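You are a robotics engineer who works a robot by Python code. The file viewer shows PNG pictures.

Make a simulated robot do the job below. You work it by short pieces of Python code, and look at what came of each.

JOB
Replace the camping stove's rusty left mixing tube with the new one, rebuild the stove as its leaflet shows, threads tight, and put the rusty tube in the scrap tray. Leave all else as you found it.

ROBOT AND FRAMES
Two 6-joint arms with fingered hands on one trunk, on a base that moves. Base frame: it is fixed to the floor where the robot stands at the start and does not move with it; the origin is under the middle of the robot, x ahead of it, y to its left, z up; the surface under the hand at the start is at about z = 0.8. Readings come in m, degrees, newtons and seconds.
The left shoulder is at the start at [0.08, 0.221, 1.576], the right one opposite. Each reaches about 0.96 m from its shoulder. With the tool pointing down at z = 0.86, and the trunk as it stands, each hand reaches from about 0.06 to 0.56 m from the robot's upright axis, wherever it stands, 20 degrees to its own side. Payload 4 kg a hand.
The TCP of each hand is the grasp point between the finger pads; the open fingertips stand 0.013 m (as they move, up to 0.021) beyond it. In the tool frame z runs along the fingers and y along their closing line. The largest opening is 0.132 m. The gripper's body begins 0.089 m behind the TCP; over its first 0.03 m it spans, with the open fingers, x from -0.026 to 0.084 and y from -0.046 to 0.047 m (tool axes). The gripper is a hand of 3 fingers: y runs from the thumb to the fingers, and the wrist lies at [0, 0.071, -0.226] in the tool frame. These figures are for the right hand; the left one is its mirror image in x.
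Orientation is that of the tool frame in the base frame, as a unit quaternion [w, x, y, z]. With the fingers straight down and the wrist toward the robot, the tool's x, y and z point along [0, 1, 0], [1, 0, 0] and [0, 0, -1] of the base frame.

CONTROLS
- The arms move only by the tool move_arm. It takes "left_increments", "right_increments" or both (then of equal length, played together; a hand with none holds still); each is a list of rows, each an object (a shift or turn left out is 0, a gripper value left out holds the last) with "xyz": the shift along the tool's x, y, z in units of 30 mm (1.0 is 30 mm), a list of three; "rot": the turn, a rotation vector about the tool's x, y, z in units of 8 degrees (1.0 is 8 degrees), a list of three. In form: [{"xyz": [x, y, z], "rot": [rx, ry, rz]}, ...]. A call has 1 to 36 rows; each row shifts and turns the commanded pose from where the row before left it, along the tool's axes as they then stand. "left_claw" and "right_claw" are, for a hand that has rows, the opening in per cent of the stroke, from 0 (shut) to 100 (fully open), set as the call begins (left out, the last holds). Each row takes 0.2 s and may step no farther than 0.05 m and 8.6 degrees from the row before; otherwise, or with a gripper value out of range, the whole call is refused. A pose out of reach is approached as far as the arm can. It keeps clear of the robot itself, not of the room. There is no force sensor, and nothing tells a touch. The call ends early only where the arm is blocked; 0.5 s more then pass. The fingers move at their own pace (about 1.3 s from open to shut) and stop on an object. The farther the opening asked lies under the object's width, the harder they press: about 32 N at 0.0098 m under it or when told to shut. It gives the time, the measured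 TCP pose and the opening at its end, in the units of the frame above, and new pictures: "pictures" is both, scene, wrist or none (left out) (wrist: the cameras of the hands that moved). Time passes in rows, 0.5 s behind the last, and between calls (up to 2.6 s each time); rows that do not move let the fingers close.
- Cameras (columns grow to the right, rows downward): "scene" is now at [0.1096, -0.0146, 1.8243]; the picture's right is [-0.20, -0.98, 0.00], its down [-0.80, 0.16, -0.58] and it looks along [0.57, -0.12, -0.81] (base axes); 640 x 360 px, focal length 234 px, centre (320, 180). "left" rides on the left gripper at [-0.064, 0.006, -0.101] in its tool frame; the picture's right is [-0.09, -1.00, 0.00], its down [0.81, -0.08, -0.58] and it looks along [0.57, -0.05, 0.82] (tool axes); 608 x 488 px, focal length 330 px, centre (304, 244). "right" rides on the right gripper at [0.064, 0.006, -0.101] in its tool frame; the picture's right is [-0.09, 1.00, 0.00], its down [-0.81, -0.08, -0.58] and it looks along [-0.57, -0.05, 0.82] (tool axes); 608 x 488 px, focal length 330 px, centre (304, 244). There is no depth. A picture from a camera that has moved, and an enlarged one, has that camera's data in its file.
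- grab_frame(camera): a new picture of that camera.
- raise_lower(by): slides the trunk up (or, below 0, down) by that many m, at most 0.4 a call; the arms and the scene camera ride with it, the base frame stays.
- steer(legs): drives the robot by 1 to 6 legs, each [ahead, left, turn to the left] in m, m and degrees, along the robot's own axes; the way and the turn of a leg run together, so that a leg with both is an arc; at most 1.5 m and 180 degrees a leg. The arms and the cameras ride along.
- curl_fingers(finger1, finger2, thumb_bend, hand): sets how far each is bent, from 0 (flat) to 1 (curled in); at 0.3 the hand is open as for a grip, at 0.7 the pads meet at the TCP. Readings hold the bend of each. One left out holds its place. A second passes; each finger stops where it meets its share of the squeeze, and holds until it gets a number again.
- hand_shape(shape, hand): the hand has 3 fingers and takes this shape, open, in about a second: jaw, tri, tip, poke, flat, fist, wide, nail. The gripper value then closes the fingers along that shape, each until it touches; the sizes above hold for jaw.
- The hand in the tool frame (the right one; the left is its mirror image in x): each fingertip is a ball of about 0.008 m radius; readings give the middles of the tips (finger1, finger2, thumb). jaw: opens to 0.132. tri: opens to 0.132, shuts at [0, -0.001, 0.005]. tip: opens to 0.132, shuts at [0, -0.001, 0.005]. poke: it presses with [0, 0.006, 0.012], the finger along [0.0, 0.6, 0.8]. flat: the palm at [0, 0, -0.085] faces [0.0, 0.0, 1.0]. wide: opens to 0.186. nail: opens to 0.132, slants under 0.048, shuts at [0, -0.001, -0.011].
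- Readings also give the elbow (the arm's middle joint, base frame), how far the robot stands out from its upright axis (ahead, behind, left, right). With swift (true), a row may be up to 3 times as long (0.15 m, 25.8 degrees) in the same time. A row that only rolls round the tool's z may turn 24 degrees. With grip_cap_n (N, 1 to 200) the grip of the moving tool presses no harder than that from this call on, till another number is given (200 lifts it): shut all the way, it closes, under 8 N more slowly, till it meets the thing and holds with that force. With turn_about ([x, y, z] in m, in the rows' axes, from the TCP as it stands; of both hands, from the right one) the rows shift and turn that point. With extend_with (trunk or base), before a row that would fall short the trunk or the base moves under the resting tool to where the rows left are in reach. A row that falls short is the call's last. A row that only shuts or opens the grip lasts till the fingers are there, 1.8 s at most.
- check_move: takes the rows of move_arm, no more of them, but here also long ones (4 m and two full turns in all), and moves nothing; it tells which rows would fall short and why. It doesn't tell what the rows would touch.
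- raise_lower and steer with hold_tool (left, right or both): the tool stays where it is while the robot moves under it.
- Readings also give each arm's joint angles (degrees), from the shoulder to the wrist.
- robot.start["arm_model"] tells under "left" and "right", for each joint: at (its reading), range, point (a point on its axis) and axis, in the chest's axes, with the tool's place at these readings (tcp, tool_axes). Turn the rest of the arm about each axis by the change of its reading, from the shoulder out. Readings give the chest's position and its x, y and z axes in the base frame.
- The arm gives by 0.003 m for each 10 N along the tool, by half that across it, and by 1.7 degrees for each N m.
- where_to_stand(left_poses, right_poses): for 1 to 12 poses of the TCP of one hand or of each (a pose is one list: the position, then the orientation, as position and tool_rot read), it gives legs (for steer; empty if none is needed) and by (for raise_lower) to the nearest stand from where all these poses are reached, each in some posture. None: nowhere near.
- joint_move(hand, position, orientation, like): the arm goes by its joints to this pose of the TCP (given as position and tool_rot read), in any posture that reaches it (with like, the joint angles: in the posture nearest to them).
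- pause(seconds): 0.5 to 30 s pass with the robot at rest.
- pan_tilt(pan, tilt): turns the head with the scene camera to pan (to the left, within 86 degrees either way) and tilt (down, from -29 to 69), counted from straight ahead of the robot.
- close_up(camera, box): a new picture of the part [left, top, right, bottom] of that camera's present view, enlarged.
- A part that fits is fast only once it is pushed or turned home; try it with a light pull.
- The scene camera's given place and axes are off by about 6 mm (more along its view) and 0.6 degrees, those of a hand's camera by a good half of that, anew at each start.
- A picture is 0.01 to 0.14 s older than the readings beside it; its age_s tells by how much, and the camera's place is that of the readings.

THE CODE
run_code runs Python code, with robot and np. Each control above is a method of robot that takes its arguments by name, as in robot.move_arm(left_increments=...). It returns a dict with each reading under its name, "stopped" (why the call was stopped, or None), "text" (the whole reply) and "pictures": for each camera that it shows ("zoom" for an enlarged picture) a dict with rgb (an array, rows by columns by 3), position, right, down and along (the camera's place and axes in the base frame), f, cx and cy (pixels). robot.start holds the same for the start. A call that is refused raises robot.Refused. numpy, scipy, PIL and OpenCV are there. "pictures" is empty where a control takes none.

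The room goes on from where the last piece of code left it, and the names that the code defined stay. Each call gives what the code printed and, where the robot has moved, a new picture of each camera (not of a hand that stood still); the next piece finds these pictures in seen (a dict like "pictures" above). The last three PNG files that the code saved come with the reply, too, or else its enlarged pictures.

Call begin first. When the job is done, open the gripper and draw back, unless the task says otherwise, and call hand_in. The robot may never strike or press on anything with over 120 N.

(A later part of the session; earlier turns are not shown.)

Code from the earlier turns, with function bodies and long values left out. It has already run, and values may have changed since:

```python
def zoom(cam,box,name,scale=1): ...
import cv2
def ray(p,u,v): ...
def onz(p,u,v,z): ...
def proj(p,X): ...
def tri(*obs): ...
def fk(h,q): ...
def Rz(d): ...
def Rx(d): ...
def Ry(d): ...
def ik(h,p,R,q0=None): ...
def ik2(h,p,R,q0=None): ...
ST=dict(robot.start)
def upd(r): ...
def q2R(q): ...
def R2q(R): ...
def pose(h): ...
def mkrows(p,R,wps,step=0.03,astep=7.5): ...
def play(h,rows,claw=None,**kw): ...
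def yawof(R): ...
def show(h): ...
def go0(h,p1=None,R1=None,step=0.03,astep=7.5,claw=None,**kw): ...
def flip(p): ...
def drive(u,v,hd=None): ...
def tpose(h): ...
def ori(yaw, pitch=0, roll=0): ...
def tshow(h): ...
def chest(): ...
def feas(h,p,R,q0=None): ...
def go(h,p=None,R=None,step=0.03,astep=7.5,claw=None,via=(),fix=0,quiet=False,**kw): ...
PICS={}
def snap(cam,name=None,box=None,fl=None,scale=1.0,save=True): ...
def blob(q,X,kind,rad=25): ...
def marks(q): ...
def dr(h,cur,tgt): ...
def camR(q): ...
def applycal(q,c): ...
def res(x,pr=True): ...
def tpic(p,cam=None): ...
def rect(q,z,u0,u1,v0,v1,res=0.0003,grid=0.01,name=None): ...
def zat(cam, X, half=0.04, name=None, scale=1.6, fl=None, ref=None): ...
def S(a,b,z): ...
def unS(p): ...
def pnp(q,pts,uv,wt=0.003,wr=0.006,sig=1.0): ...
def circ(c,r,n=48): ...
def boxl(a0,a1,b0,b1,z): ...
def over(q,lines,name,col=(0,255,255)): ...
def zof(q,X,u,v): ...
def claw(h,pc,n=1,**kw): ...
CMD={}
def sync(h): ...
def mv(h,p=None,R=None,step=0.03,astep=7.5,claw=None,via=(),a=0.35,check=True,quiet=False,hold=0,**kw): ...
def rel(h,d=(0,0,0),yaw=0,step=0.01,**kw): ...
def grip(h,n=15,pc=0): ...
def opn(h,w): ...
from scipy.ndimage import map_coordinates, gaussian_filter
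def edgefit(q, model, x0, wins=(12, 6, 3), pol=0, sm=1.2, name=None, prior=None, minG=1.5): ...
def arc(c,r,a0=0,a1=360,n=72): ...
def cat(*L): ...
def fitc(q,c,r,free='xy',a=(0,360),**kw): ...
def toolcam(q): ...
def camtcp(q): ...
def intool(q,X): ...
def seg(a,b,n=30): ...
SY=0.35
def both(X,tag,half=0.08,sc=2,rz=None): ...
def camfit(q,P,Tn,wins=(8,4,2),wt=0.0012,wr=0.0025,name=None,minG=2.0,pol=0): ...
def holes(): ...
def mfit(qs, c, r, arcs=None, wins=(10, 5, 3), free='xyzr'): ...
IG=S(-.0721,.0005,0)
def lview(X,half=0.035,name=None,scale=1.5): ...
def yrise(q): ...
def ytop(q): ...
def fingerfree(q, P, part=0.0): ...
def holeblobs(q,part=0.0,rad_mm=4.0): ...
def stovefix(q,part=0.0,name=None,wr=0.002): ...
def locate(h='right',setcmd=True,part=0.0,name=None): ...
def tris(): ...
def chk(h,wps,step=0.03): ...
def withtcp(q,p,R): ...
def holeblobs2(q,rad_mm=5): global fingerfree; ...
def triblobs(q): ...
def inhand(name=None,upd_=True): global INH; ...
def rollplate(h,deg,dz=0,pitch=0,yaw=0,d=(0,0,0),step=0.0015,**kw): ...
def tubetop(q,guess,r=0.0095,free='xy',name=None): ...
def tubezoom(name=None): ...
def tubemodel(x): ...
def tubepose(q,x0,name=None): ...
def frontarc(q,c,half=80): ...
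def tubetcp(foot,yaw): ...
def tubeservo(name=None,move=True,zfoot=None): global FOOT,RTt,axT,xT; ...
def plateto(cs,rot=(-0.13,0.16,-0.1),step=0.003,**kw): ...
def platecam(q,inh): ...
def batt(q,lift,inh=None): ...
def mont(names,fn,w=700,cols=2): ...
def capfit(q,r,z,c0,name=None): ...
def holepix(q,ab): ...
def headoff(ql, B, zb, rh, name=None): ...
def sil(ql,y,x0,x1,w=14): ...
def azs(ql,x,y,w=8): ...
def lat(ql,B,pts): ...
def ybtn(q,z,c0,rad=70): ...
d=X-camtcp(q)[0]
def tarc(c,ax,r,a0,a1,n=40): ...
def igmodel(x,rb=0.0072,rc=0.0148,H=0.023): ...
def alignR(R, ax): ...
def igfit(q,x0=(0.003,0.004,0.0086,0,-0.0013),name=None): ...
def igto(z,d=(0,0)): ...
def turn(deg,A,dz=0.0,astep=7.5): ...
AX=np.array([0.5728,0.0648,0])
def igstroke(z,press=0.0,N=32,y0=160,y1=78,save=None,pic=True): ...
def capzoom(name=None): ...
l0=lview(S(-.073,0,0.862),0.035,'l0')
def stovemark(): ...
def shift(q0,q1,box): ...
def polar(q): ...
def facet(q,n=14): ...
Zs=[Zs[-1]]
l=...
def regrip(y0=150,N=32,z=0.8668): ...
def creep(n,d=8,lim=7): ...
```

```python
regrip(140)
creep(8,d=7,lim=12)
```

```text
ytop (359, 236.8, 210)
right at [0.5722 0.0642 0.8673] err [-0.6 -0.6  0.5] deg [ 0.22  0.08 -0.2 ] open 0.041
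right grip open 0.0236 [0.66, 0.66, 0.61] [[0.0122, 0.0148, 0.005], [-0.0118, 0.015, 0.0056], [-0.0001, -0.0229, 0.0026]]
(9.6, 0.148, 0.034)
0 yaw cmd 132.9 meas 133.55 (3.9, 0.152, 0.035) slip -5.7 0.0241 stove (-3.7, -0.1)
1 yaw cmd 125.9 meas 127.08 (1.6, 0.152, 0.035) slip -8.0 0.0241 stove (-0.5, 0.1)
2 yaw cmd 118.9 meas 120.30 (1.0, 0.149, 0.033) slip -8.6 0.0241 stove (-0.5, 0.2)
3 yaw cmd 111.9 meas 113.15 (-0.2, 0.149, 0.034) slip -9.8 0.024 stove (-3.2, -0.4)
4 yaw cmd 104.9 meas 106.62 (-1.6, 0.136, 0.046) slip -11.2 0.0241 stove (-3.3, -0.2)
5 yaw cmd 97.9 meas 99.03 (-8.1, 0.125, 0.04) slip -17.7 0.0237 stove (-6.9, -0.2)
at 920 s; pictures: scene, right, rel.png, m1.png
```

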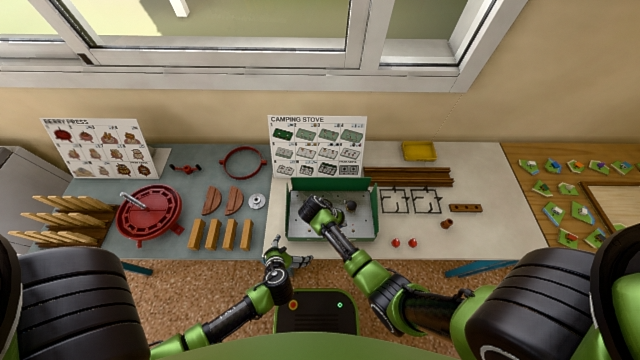

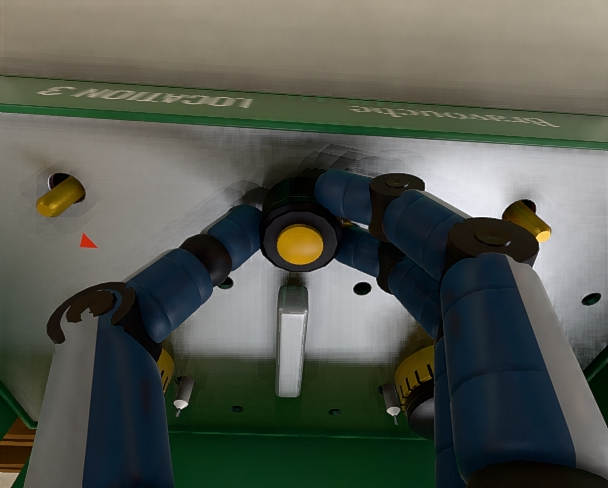

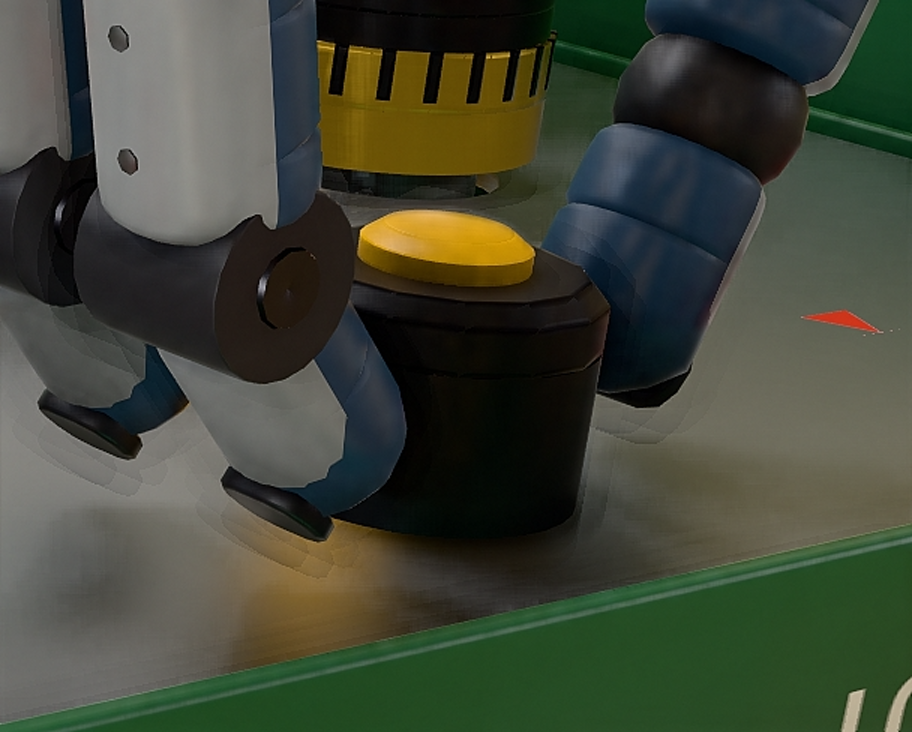

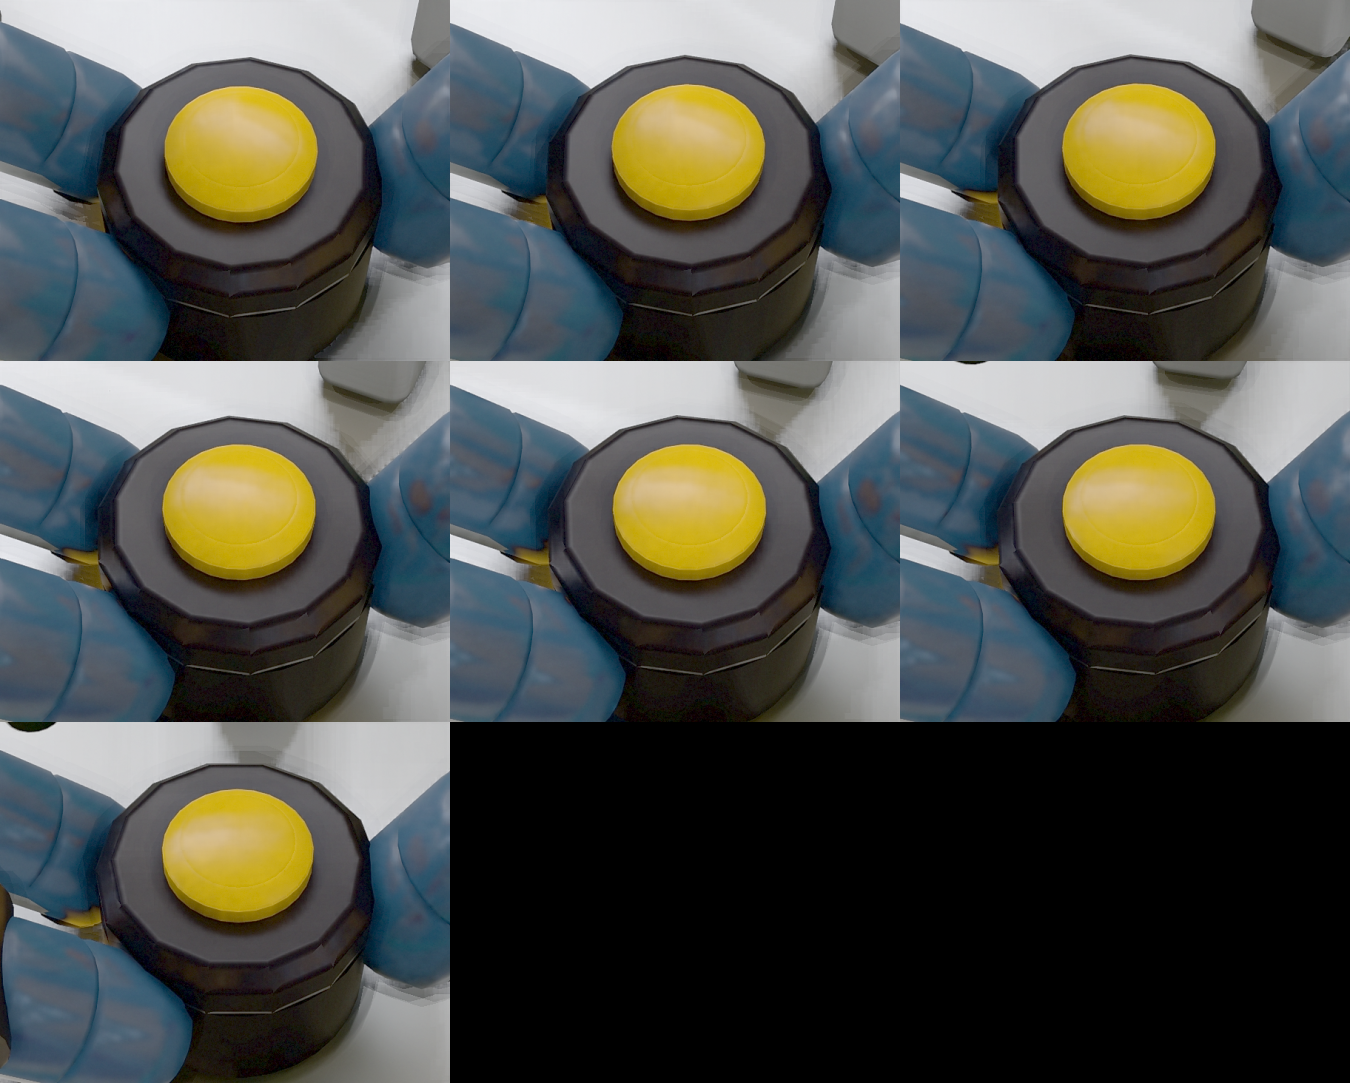

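```python
claw('right',0.042/0.132*100)
sync('right')
rel('right',[0,0,0.05],step=0.01)
b=lview(S(-.073,0,0.862),0.035,'ig_end'); print(ytop(b),ytop(PICS['ig0']))
mv('right',IG+[0,0,0.93],ori(100))
o=locate('right',False,0.0,name='f')
mont(['ig0','ig_end'],'m1')
mont(['kR_open','kR_grip','kR_rel','kR_12'],'m2')
```

```text
right at [0.5723 0.0638 0.9147] err [-0.8 -1.2 -0.7] deg [ 0.11 -0.12 -0.  ] open 0.0424
(357, 244.2, 211) (366, 225.2, 197)
right at [0.5726 0.0629 0.9291] err [-0.2 -1.5 -0.9] deg [ 0.    0.   -0.16] open 0.0424
true-cmd mm [-1.5 -0.5 -0.5] deg [ 0.03 -0.13 -0.12] true-pic [-1.4 -0.3 -0.8] (4, (0.43, 0.99))
at 924 s; pictures: scene, right, f.png, m1.png, m2.png
```

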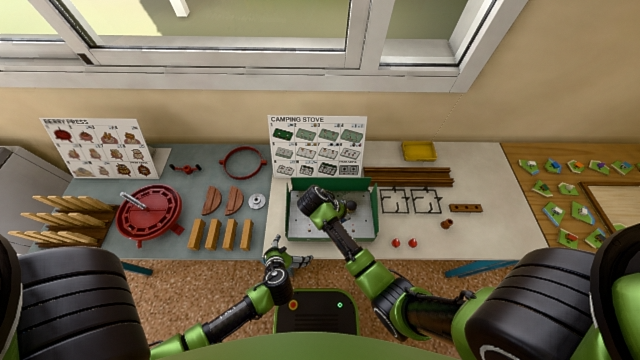

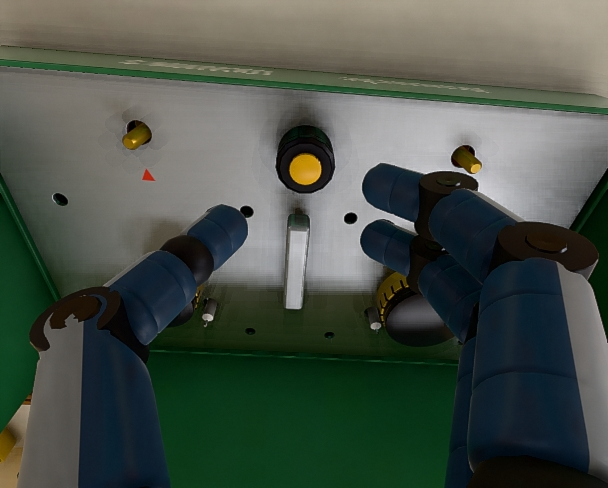

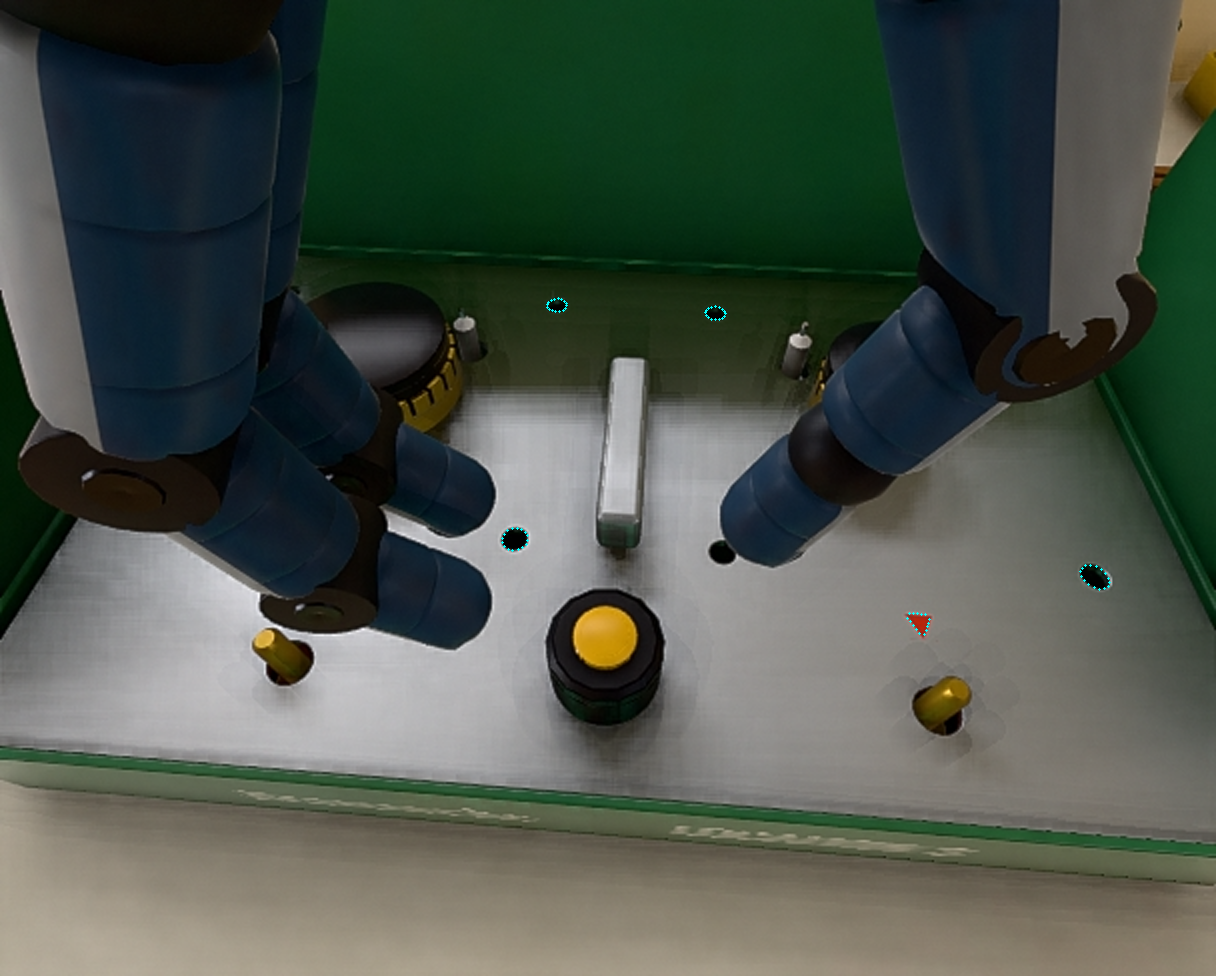

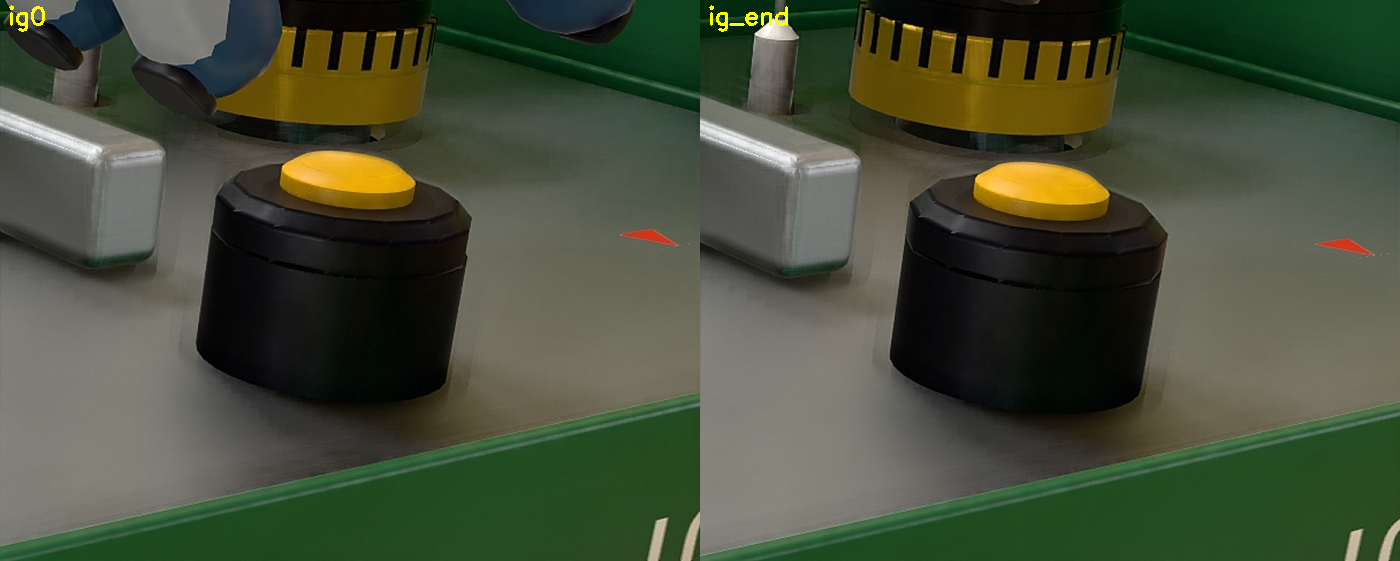

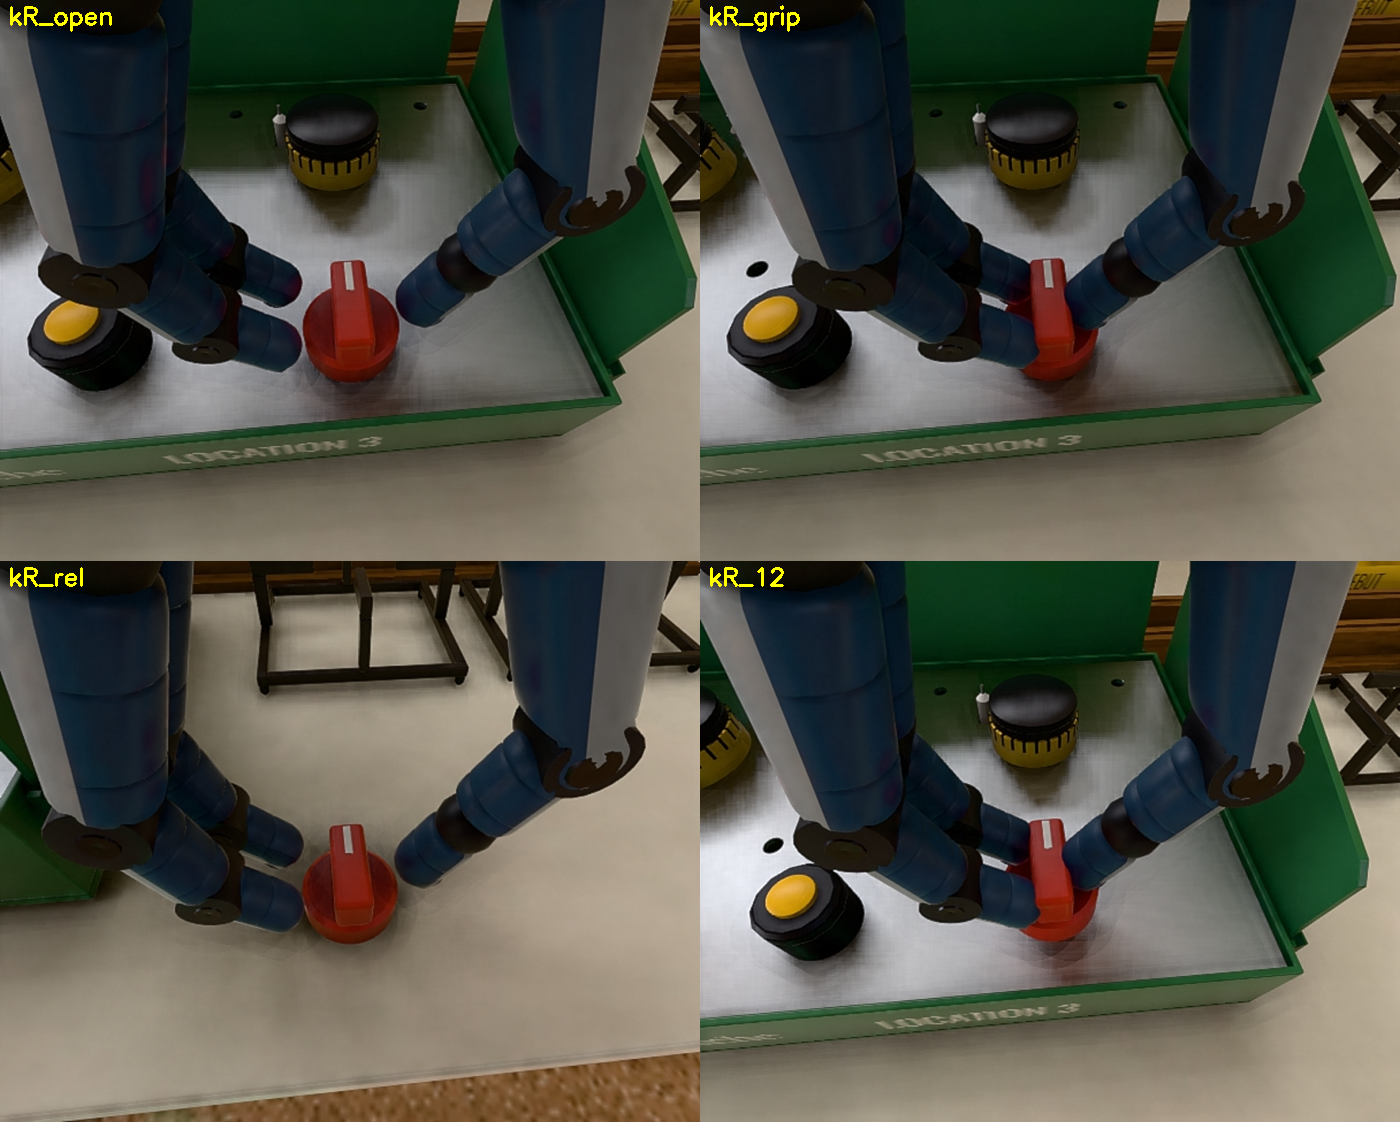

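```python
def stripe(q,z,c0,rad=70):
    b=blob(q,np.r_[c0[:2],z],'w',rad); X=onz(q,b[0],b[1],z); return X,np.round(intool(q,X)*1000,1),b[2]
def knobyaw(q,z,X):
    # direction of the white stripe in the table frame
    u,v=proj(q,X); r=45; a=q['rgb'][int(v)-r:int(v)+r,int(u)-r:int(u)+r].astype(float)
    m=(a[...,1]>130)&(a[...,2]>120)&(a[...,0]>170); n,l,st,c=cv2.connectedComponentsWithStats(m.astype(np.uint8)); i=l[r,r]; ys,xs=np.nonzero(l==i)
    Pn=np.array([onz(q,x+int(u)-r,y+int(v)-r,z)[:2] for x,y in zip(xs,ys)]); w,V=np.linalg.eigh(np.cov(Pn.T)); d=V[:,1]*np.sign(V[0,1]); return round(np.degrees(np.arctan2(d[1],d[0])),1),np.round(np.sqrt(12*w)*1000,1)
for n in ['kR_open','kR_grip','kR_12','kL_open','kL_grip']:
    qq=PICS[n]; p,R=camtcp(qq); z=0.8805 if n!='kR_12' else p[2]+0.0015; s=stripe(qq,z,p+[0.009,0,0]); print(n,p,round(yawof(R),2),s,knobyaw(qq,z,s[0]))
P=np.array([0.5304,-0.2094,0.828])
W=[([0.56,-0.05,0.97],ori(103)),([0.55,-0.21,0.97],ori(102)),([0.535,-0.21,0.90],ori(93)),(P+[0,0,0.03],ori(90))]
for w in W: print(feas('right',*w))
mv('right',*W[-1],via=W[:-1],claw=0.03/0.132*100)
q=snap('right','kR_hov',scale=2); s=stripe(q,0.8295,P+[0.009,0,0]); print(camtcp(q)[0],s,knobyaw(q,0.8295,s[0]))
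```

```text
kR_open [ 0.5701 -0.0264  0.8798] 90.68 (array([ 0.5785, -0.0254,  0.8805]), array([-8.4,  0.9, -0.7]), np.int32(214)) (np.float64(-4.7), array([17. , 21.1]))
kR_grip [ 0.5696 -0.0266  0.8794] 90.68 (array([ 0.5745, -0.0249,  0.8805]), array([-5. ,  1.6, -1.2]), np.int32(23)) (np.float64(-4.6), array([16.6, 20.1]))
kR_12 [ 0.5691 -0.0257  0.8903] 90.82 (array([ 0.5781, -0.0242,  0.8918]), array([-9. ,  1.4, -1.5]), np.int32(394)) (np.float64(-3.3), array([16.8, 21.6]))
kL_open [0.5695 0.155  0.879 ] 90.63 (array([0.5782, 0.1554, 0.8805]), array([-8.7,  0.3, -1.5]), np.int32(622)) (np.float64(0.6), array([ 2.5, 10.9]))
kL_grip [0.5695 0.1543 0.8793] 90.51 (array([0.5779, 0.1546, 0.8805]), array([-8.4,  0.3, -1.1]), np.int32(236)) (np.float64(-5.2), array([17. , 21.2]))
(array([ -21.,   -9.,  110.,  -41., -104.,  -91.]), 0.0)
(array([   9.,  -14.,  114.,  -37.,  -85., -112.]), 0.0)
(array([  9., -14., 102., -40., -82., -98.]), 0.0)
(array([  8., -13.,  94., -41., -78., -91.]), 0.0)
right at [ 0.532  -0.2086  0.857 ] err [ 1.6  0.8 -1. ] deg [0.24 0.09 0.01] open 0.0313
[ 0.5321 -0.2091  0.8581] (array([ 0.5401, -0.2072,  0.8295]), array([-8. ,  1.7, 28.6]), np.int32(24)) (np.float64(-4.3), array([0.4, 4.1]))
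at 928 s; pictures: scene, right, kR_hov.png
```

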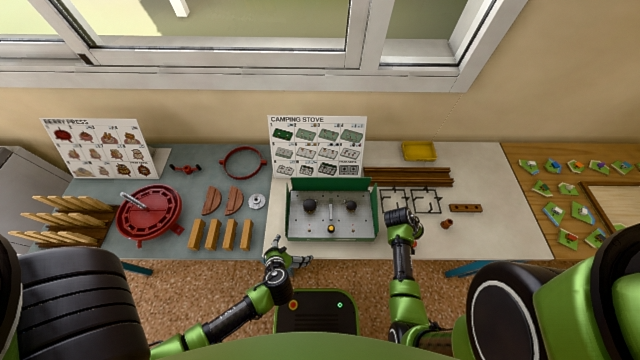

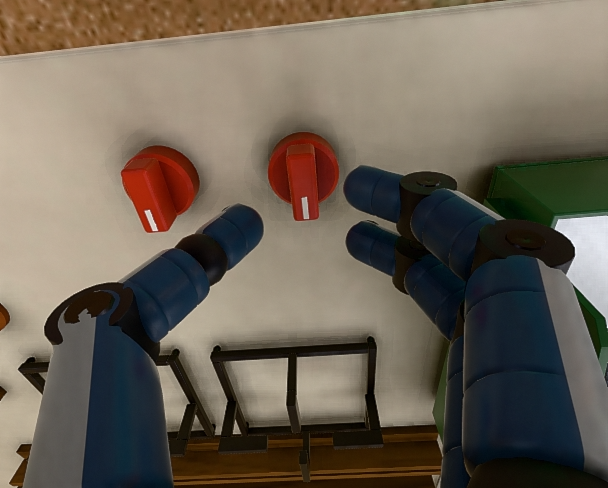

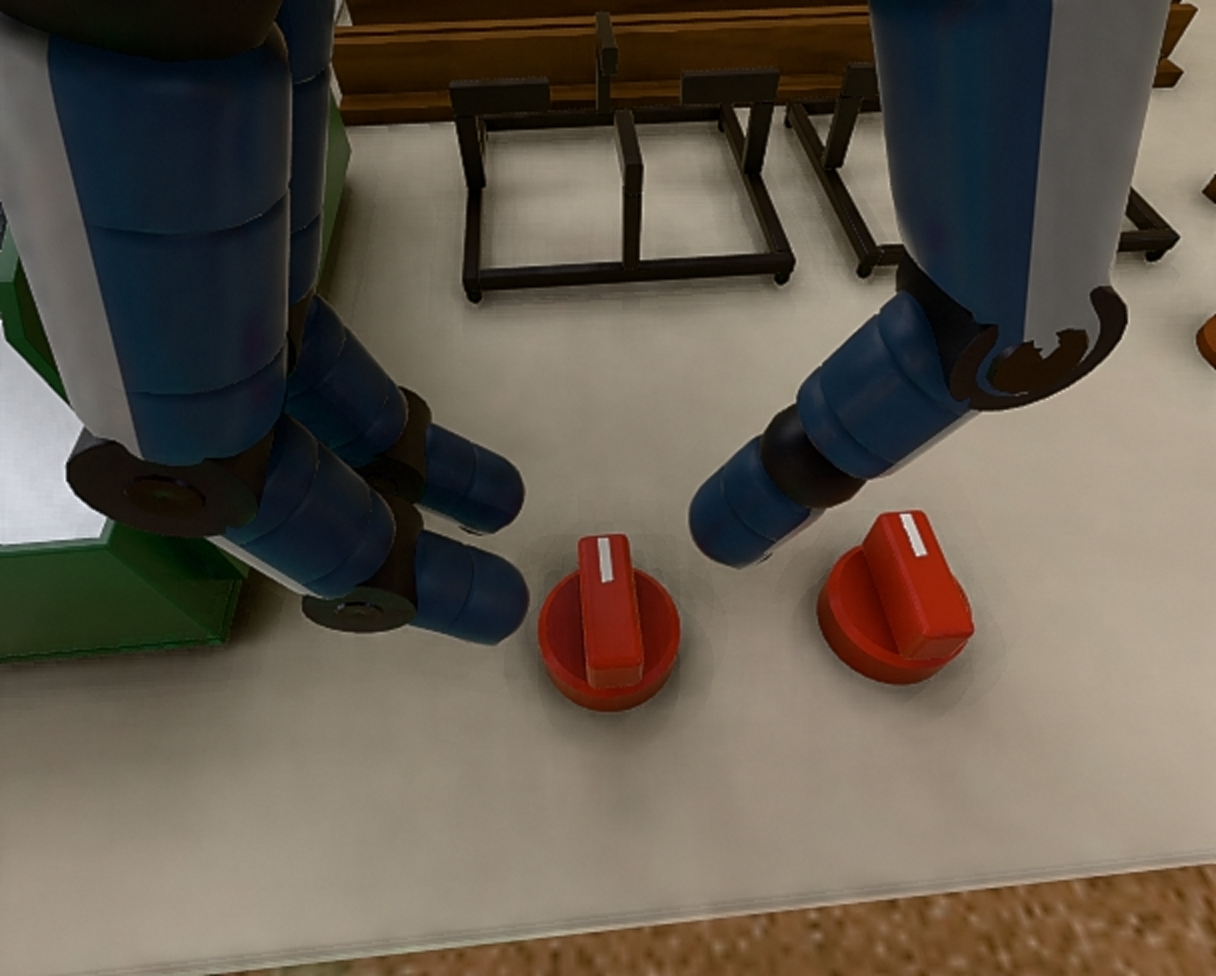

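```python
def stripe(q,z,c0,r=60):
    u,v=proj(q,np.r_[c0[:2],z]); u0,v0=int(u)-r,int(v)-r; a=q['rgb'][v0:v0+2*r,u0:u0+2*r].astype(float)
    red=(a[...,0]>1.9*a[...,1])&(a[...,0]>40); gw=gaussian_filter(a[...,1],0.7)
    n,l,st,c=cv2.connectedComponentsWithStats(((~red)&(gw>75)).astype(np.uint8)); best=None
    for i in range(1,n):
        x,y,w,h,A=st[i]
        if A<80 or x==0 or y==0 or x+w==2*r or y+h==2*r: continue
        if best is None or A>st[best,4]: best=i
    ys,xs=np.nonzero(l==best); Pn=np.array([onz(q,x+u0,y+v0,z) for x,y in zip(xs,ys)]); X=Pn.mean(0)
    w,V=np.linalg.eigh(np.cov(Pn[:,:2].T)); d=V[:,1]*np.sign(V[0,1])
    return X,np.round(intool(q,X)*1000,1),round(float(np.degrees(np.arctan2(d[1],d[0]))),1),np.round(np.sqrt(12*w)*1000,1)
def kbase(q,zb,c0,r=0.0165,name=None):
    x,e=fitc(q,np.r_[c0[:2],zb],r,'xy',a=frontarc(q,c0,55),wins=(12,6,3),name=name); return x[:3],np.round(intool(q,x[:3])*1000,1),e
for n in ['kR_open','kR_grip','kR_12','kL_open','kL_grip']:
    qq=PICS[n]; p,R=camtcp(qq); z=0.8805 if n!='kR_12' else p[2]+0.0015; print(n,p,stripe(qq,z,p+[0.009,0,0]),kbase(qq,z-0.029,p))
s=stripe(q,0.8295,P+[0.009,0,0]); print(s); print(fitc(q,np.r_[P[:2],0.8005],0.0165,'xyr',a=(100,260),name='f'))
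tgt=s[0]-ori(90)@np.array([-0.0087,0.0005,0]); d=tgt-camtcp(q)[0]; d[2]=0
mv('right',np.r_[(CMD['right'][0]+0.8*d)[:2],0.836],ori(90),step=0.008,a=0)
q=snap('right','a',scale=2,save=False); s=stripe(q,0.8295,P+[0.009,0,0]); print(camtcp(q)[0],s)
tgt=s[0]-ori(90)@np.array([-0.0087,0.0005,0]); d=tgt-camtcp(q)[0]; d[2]=0
mv('right',np.r_[(CMD['right'][0]+0.6*d)[:2],0.828],ori(90),step=0.004,a=0)
q=snap('right','a',scale=2); s=stripe(q,0.8295,P+[0.009,0,0]); print(camtcp(q)[0],s,kbase(q,0.8005,P))
```

```text
Traceback (most recent call last):
  File "code135", line 15, in <module>
    qq=PICS[n]; p,R=camtcp(qq); z=0.8805 if n!='kR_12' else p[2]+0.0015; print(n,p,stripe(qq,z,p+[0.009,0,0]),kbase(qq,z-0.029,p))
                                                                                   ~~~~~~^^^^^^^^^^^^^^^^^^^^
  File "code135", line 10, in stripe
    w,V=np.linalg.eigh(np.cov(Pn[:,:2].T)); d=V[:,1]*np.sign(V[0,1])
                              ~~^^^^^^
IndexError: too many indices for array: array is 1-dimensional, but 2 were indexed
at 928 s; pictures: none, as the robot has not moved
```

```python
def stripe(q,z,c0,r=70):
    u,v=proj(q,np.r_[c0[:2],z]); u0,v0=int(u)-r,int(v)-r; a=q['rgb'][v0:v0+2*r,u0:u0+2*r].astype(float)
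    red=((a[...,0]>1.9*a[...,1])&(a[...,0]>40)).astype(np.uint8); cl=cv2.morphologyEx(red,cv2.MORPH_CLOSE,np.ones((1,31),np.uint8))
    gw=gaussian_filter(a[...,1],0.7); m=cv2.morphologyEx(((cl>0)&(red==0)&(gw>75)).astype(np.uint8),cv2.MORPH_OPEN,np.ones((3,3),np.uint8))
    n,l,st,c=cv2.connectedComponentsWithStats(m); sc=[st[i,4]/(1+(np.hypot(*(c[i]-r))/25)**2) for i in range(1,n)]; best=1+int(np.argmax(sc))
    ys,xs=np.nonzero(l==best); Pn=np.array([onz(q,x+u0,y+v0,z) for x,y in zip(xs,ys)]); X=Pn.mean(0)
    w,V=np.linalg.eigh(np.cov(Pn[:,:2].T)); d=V[:,1]*np.sign(V[0,1])
    return X,np.round(intool(q,X)*1000,1),round(float(np.degrees(np.arctan2(d[1],d[0]))),1),np.round(np.sqrt(12*w)*1000,1)
for n in ['kR_open','kR_grip','kR_12','kL_open','kL_grip']:
    qq=PICS[n]; p,R=camtcp(qq); z=0.8805 if n!='kR_12' else p[2]+0.0015; print(n,p,stripe(qq,z,p+[0.009,0,0]),kbase(qq,z-0.029,p))
s=stripe(q,0.8295,P+[0.009,0,0]); print(s); print(fitc(q,np.r_[P[:2],0.8005],0.0165,'xyr',a=(100,260),name='f'))
```

```text
kR_open [ 0.5701 -0.0264  0.8798] (array([ 0.5787, -0.0256,  0.8805]), array([-8.6,  0.7, -0.8]), 0.5, array([ 2.8, 11.4])) (array([ 0.57  , -0.0257,  0.8515]), array([ 0. ,  0.8, 28.3]), (0.38, 0.9))
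kR_grip [ 0.5696 -0.0266  0.8794] (array([ 0.5787, -0.0256,  0.8805]), array([-9.2,  0.9, -1.2]), 0.1, array([ 2.7, 11.3])) (array([ 0.57  , -0.0257,  0.8515]), array([-0.5,  0.9, 27.9]), (0.35, 0.89))
kR_12 [ 0.5691 -0.0257  0.8903] (array([ 0.5782, -0.0243,  0.8918]), array([-9.1,  1.3, -1.5]), 0.7, array([ 2.8, 11.5])) (array([ 0.5694, -0.025 ,  0.8628]), array([-0.4,  0.7, 27.5]), (0.38, 0.93))
kL_open [0.5695 0.155  0.879 ] (array([0.5782, 0.1554, 0.8805]), array([-8.7,  0.2, -1.5]), 0.6, array([ 2.9, 11.1])) (array([0.5696, 0.1553, 0.8515]), array([-0. ,  0.2, 27.5]), (0.38, 0.99))
kL_grip [0.5695 0.1543 0.8793] (array([0.5785, 0.1546, 0.8805]), array([-9. ,  0.2, -1.1]), 0.4, array([ 2.8, 11.1])) (array([0.5699, 0.1544, 0.8515]), array([-0.3,  0.1, 27.8]), (0.43, 0.88))
(array([ 0.5401, -0.2081,  0.8295]), array([-8. ,  0.9, 28.6]), -0.2, array([ 2.7, 11.3]))
(array([ 0.5318, -0.2082,  0.8005,  0.0169]), (0.22, 0.96))
at 928 s; pictures: f.png
```

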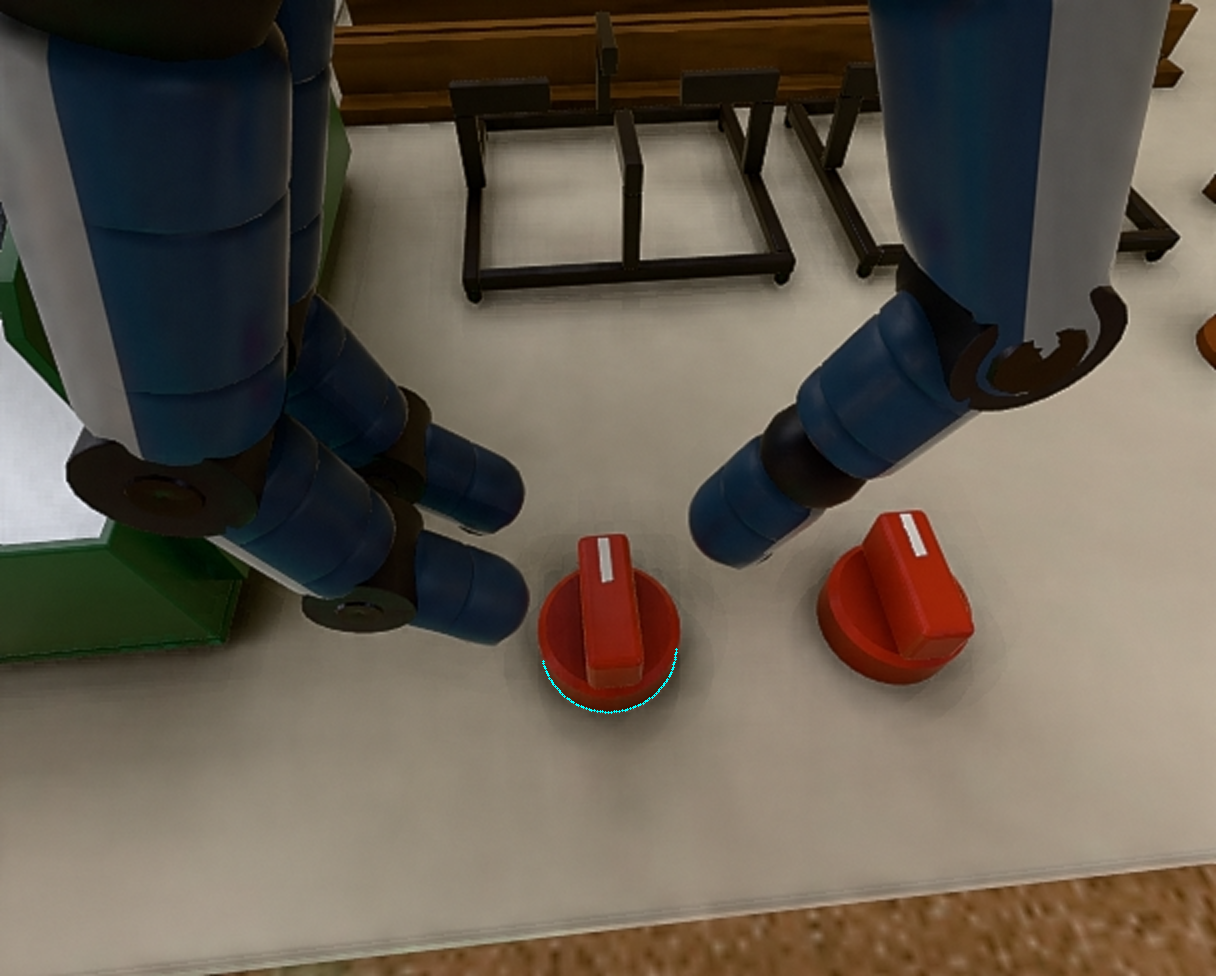

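```python
def knobpick(P,name):
    for z,g,st in [(0.836,0.8,0.008),(0.8282,0.6,0.004)]:
        q=snap('right',None,scale=2); s=stripe(q,0.8295,P+[0.009,0,0])
        tgt=s[0]-CMD['right'][1]@np.array([-0.0087,0.0005,0]); d=tgt-camtcp(q)[0]; d[2]=0
        mv('right',np.r_[(CMD['right'][0]+g*d)[:2],z],ori(90),step=st,a=0)
    q=snap('right','a',scale=2,save=False); print(camtcp(q)[0],stripe(q,0.8295,P+[0.009,0,0]),kbase(q,0.8005,P))
    zt=camtcp(q)[0][2]
    grip('right',30)
    rel('right',[0,0,0.03],step=0.006)
    q=snap('right',name,scale=2); p,R=camtcp(q); z=p[2]+0.8295-zt
    print(p,stripe(q,z,p+[0.009,0,0]),kbase(q,z-0.029,p))
knobpick(P,'kR_up')
```

```text
right at [ 0.5295 -0.2093  0.8361] err [-0.9 -0.6  0.1] deg [ 0.23 -0.02  0.01] open 0.0313
right at [ 0.5304 -0.2091  0.8292] err [-0.6 -1.   1. ] deg [0.24 0.09 0.01] open 0.0313
[ 0.5295 -0.2095  0.8283] (array([ 0.5387, -0.2083,  0.8295]), array([-9.2,  1.2, -1.2]), 0.0, array([ 2.6, 11.1])) (array([ 0.5302, -0.2084,  0.8005]), array([-0.8,  1. , 27.8]), (0.33, 1.0))
right grip open 0.0104 [0.68, 0.69, 0.66] [[0.0133, 0.0109, 0.004], [-0.0114, 0.0098, 0.0053], [0.0, -0.0117, 0.0026]]
right at [ 0.5301 -0.2092  0.8597] err [-0.9 -1.   1.5] deg [ 0.23 -0.02  0.01] open 0.0104
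[ 0.5296 -0.2089  0.8582] (array([ 0.5396, -0.208 ,  0.8595]), array([-10. ,   0.9,  -1.2]), -2.8, array([ 2.6, 11. ])) (array([ 0.5305, -0.21  ,  0.8305]), array([-0.9, -1.2, 27.8]), (0.26, 0.89))
at 934 s; pictures: scene, right, kR_up.png
```

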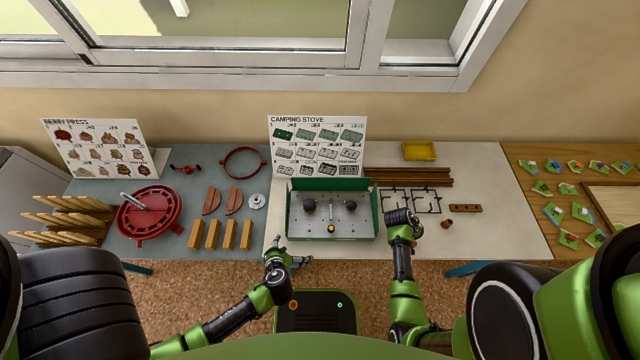

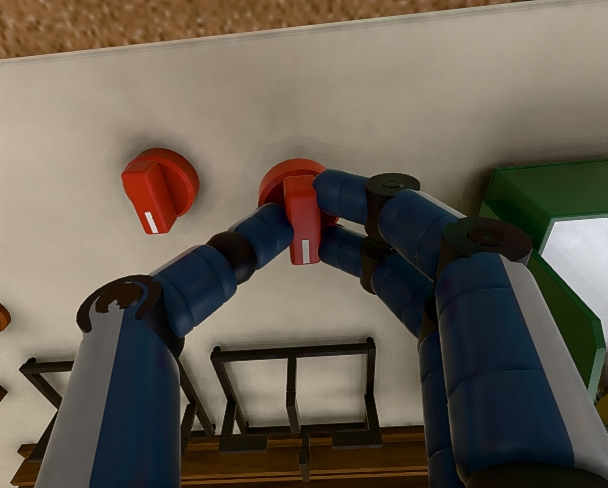

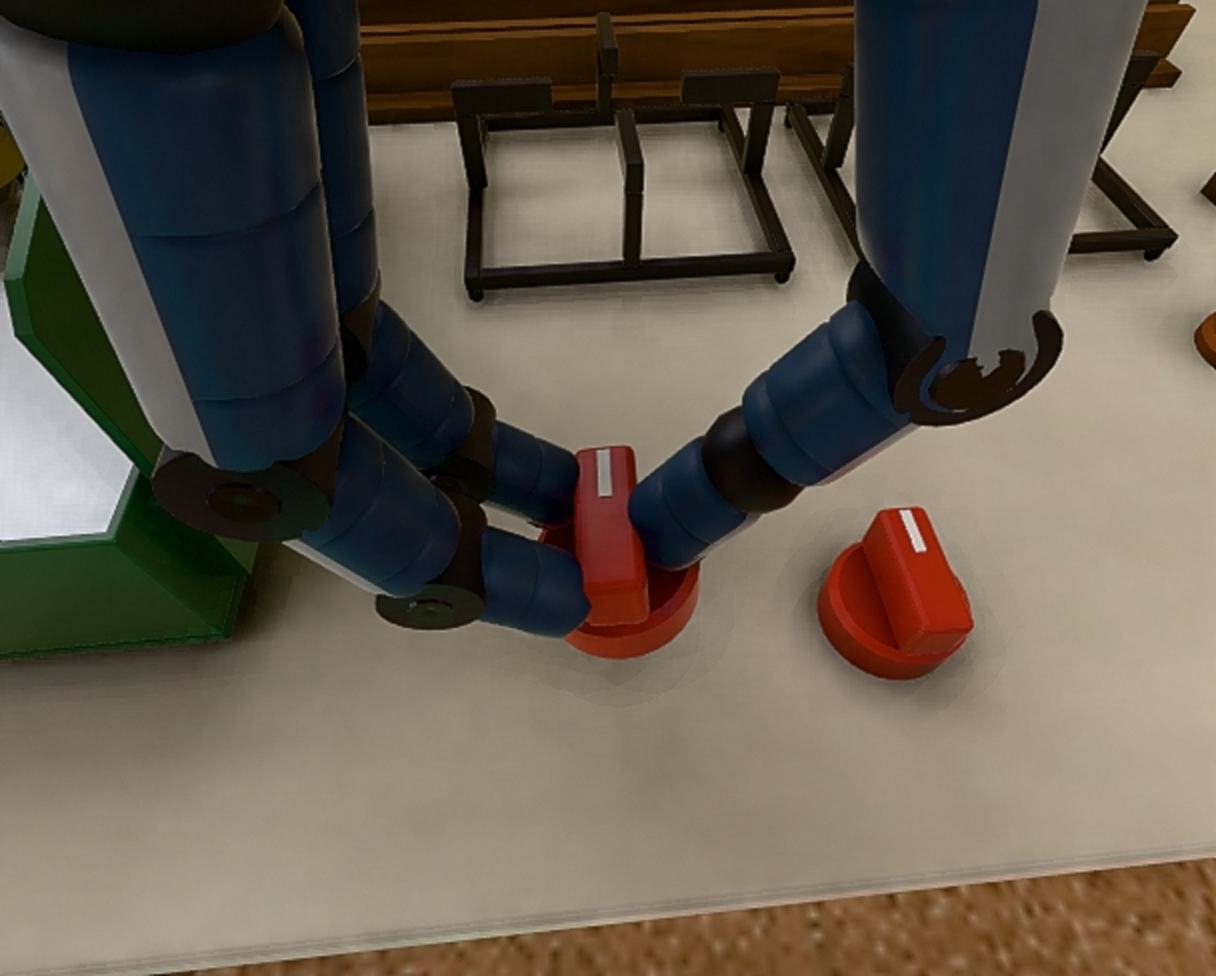

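```python
def kpose(q,hz=0.0012):
    p,R=camtcp(q); qt=toolcam(q)
    # everything in the tool frame (z down)
    s=stripe(dict(qt,cam=None) if False else qt,-hz,np.array([-0.009,0,0])) if False else None
    return s
def stripeT(q,hz):
    qt=toolcam(q); global intool
    it=intool; intool=lambda q,X:np.asarray(X)
    try:
        s=stripe(qt,-hz,np.array([-0.009,0,0])); 
        x,e=fitc(qt,np.array([0,0,0.029-hz]),0.0165,'xy',a=(-50,55),wins=(14,6,3))
    finally: intool=it
    ang=np.radians(s[2]); d=-np.array([np.cos(ang),np.sin(ang),0])   # direction of the stripe in the tool frame
    top=s[0]-0.0087*d; c=x[:3]; print('top',np.round(top*1000,1),'base',np.round(c*1000,1),'dir',s[2],e)
    return c,(c-top),d
def knobR(ax,d,yaw=90.35):
    R=alignR(ori(yaw),ax); v=R@d; return Rz(SY-np.degrees(np.arctan2(v[1],v[0])))@R
ck,axk,dk=stripeT(PICS['kR_up'],0.0012); stripeT(PICS['kR_12'],0.0015); stripeT(PICS['kR_open'],0.0008)
axk[0]*=0.5
Rk=knobR(axk,dk); KR=S(-.0762,-.0897,0)
def kto(K,z): return np.r_[K[:2],z]-Rk@ck
print(yawof(Rk),Rk[:,2],feas('right',kto(KR,0.89),Rk),feas('right',kto(KR,0.85),Rk))
mv('right',kto(KR,0.905),Rk,via=[([0.535,-0.21,0.92],ori(95)),([0.55,-0.20,0.975],ori(102)),([0.56,-0.05,0.975],ori(103))],step=0.025)
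o=locate('right',False,0.0,name='f')
ck2,axk2,dk2=stripeT(o,0.0012)
b=lview(KR+[0,0,0.875],0.04,'b')
```

```text
top [-1.3  1.4 -1.2] base [-0.9 -1.2 27.8] dir 2.9 (0.28, 0.94)
top [-0.4  1.3 -1.5] base [-0.4  0.7 27.5] dir 0.2 (0.3, 0.96)
top [ 0.1  0.7 -0.8] base [ 0.1  0.7 28.2] dir 0.2 (0.41, 0.89)
93.27449717247323 [ 0.0021  0.0875 -0.9962] (array([ -21.,   -6.,   99.,  -34., -102.,  -76.]), 0.0) (array([-21.,  -6.,  92., -33., -97., -73.]), 0.0)
right at [ 0.567  -0.0281  0.9334] err [-1.2 -1.   0.6] deg [ 0.01 -0.18 -0.13] open 0.0104
true-cmd mm [-0.5  0.6  0. ] deg [ 0.08 -0.17  0.07] true-pic [-0.3  1.  -0.3] (2, (0.3, 0.85))
top [-1.4  1.3 -1.2] base [-1.1 -1.2 27.8] dir 3.2 (0.41, 0.89)
at 938 s; pictures: scene, right, f.png, b.png
```

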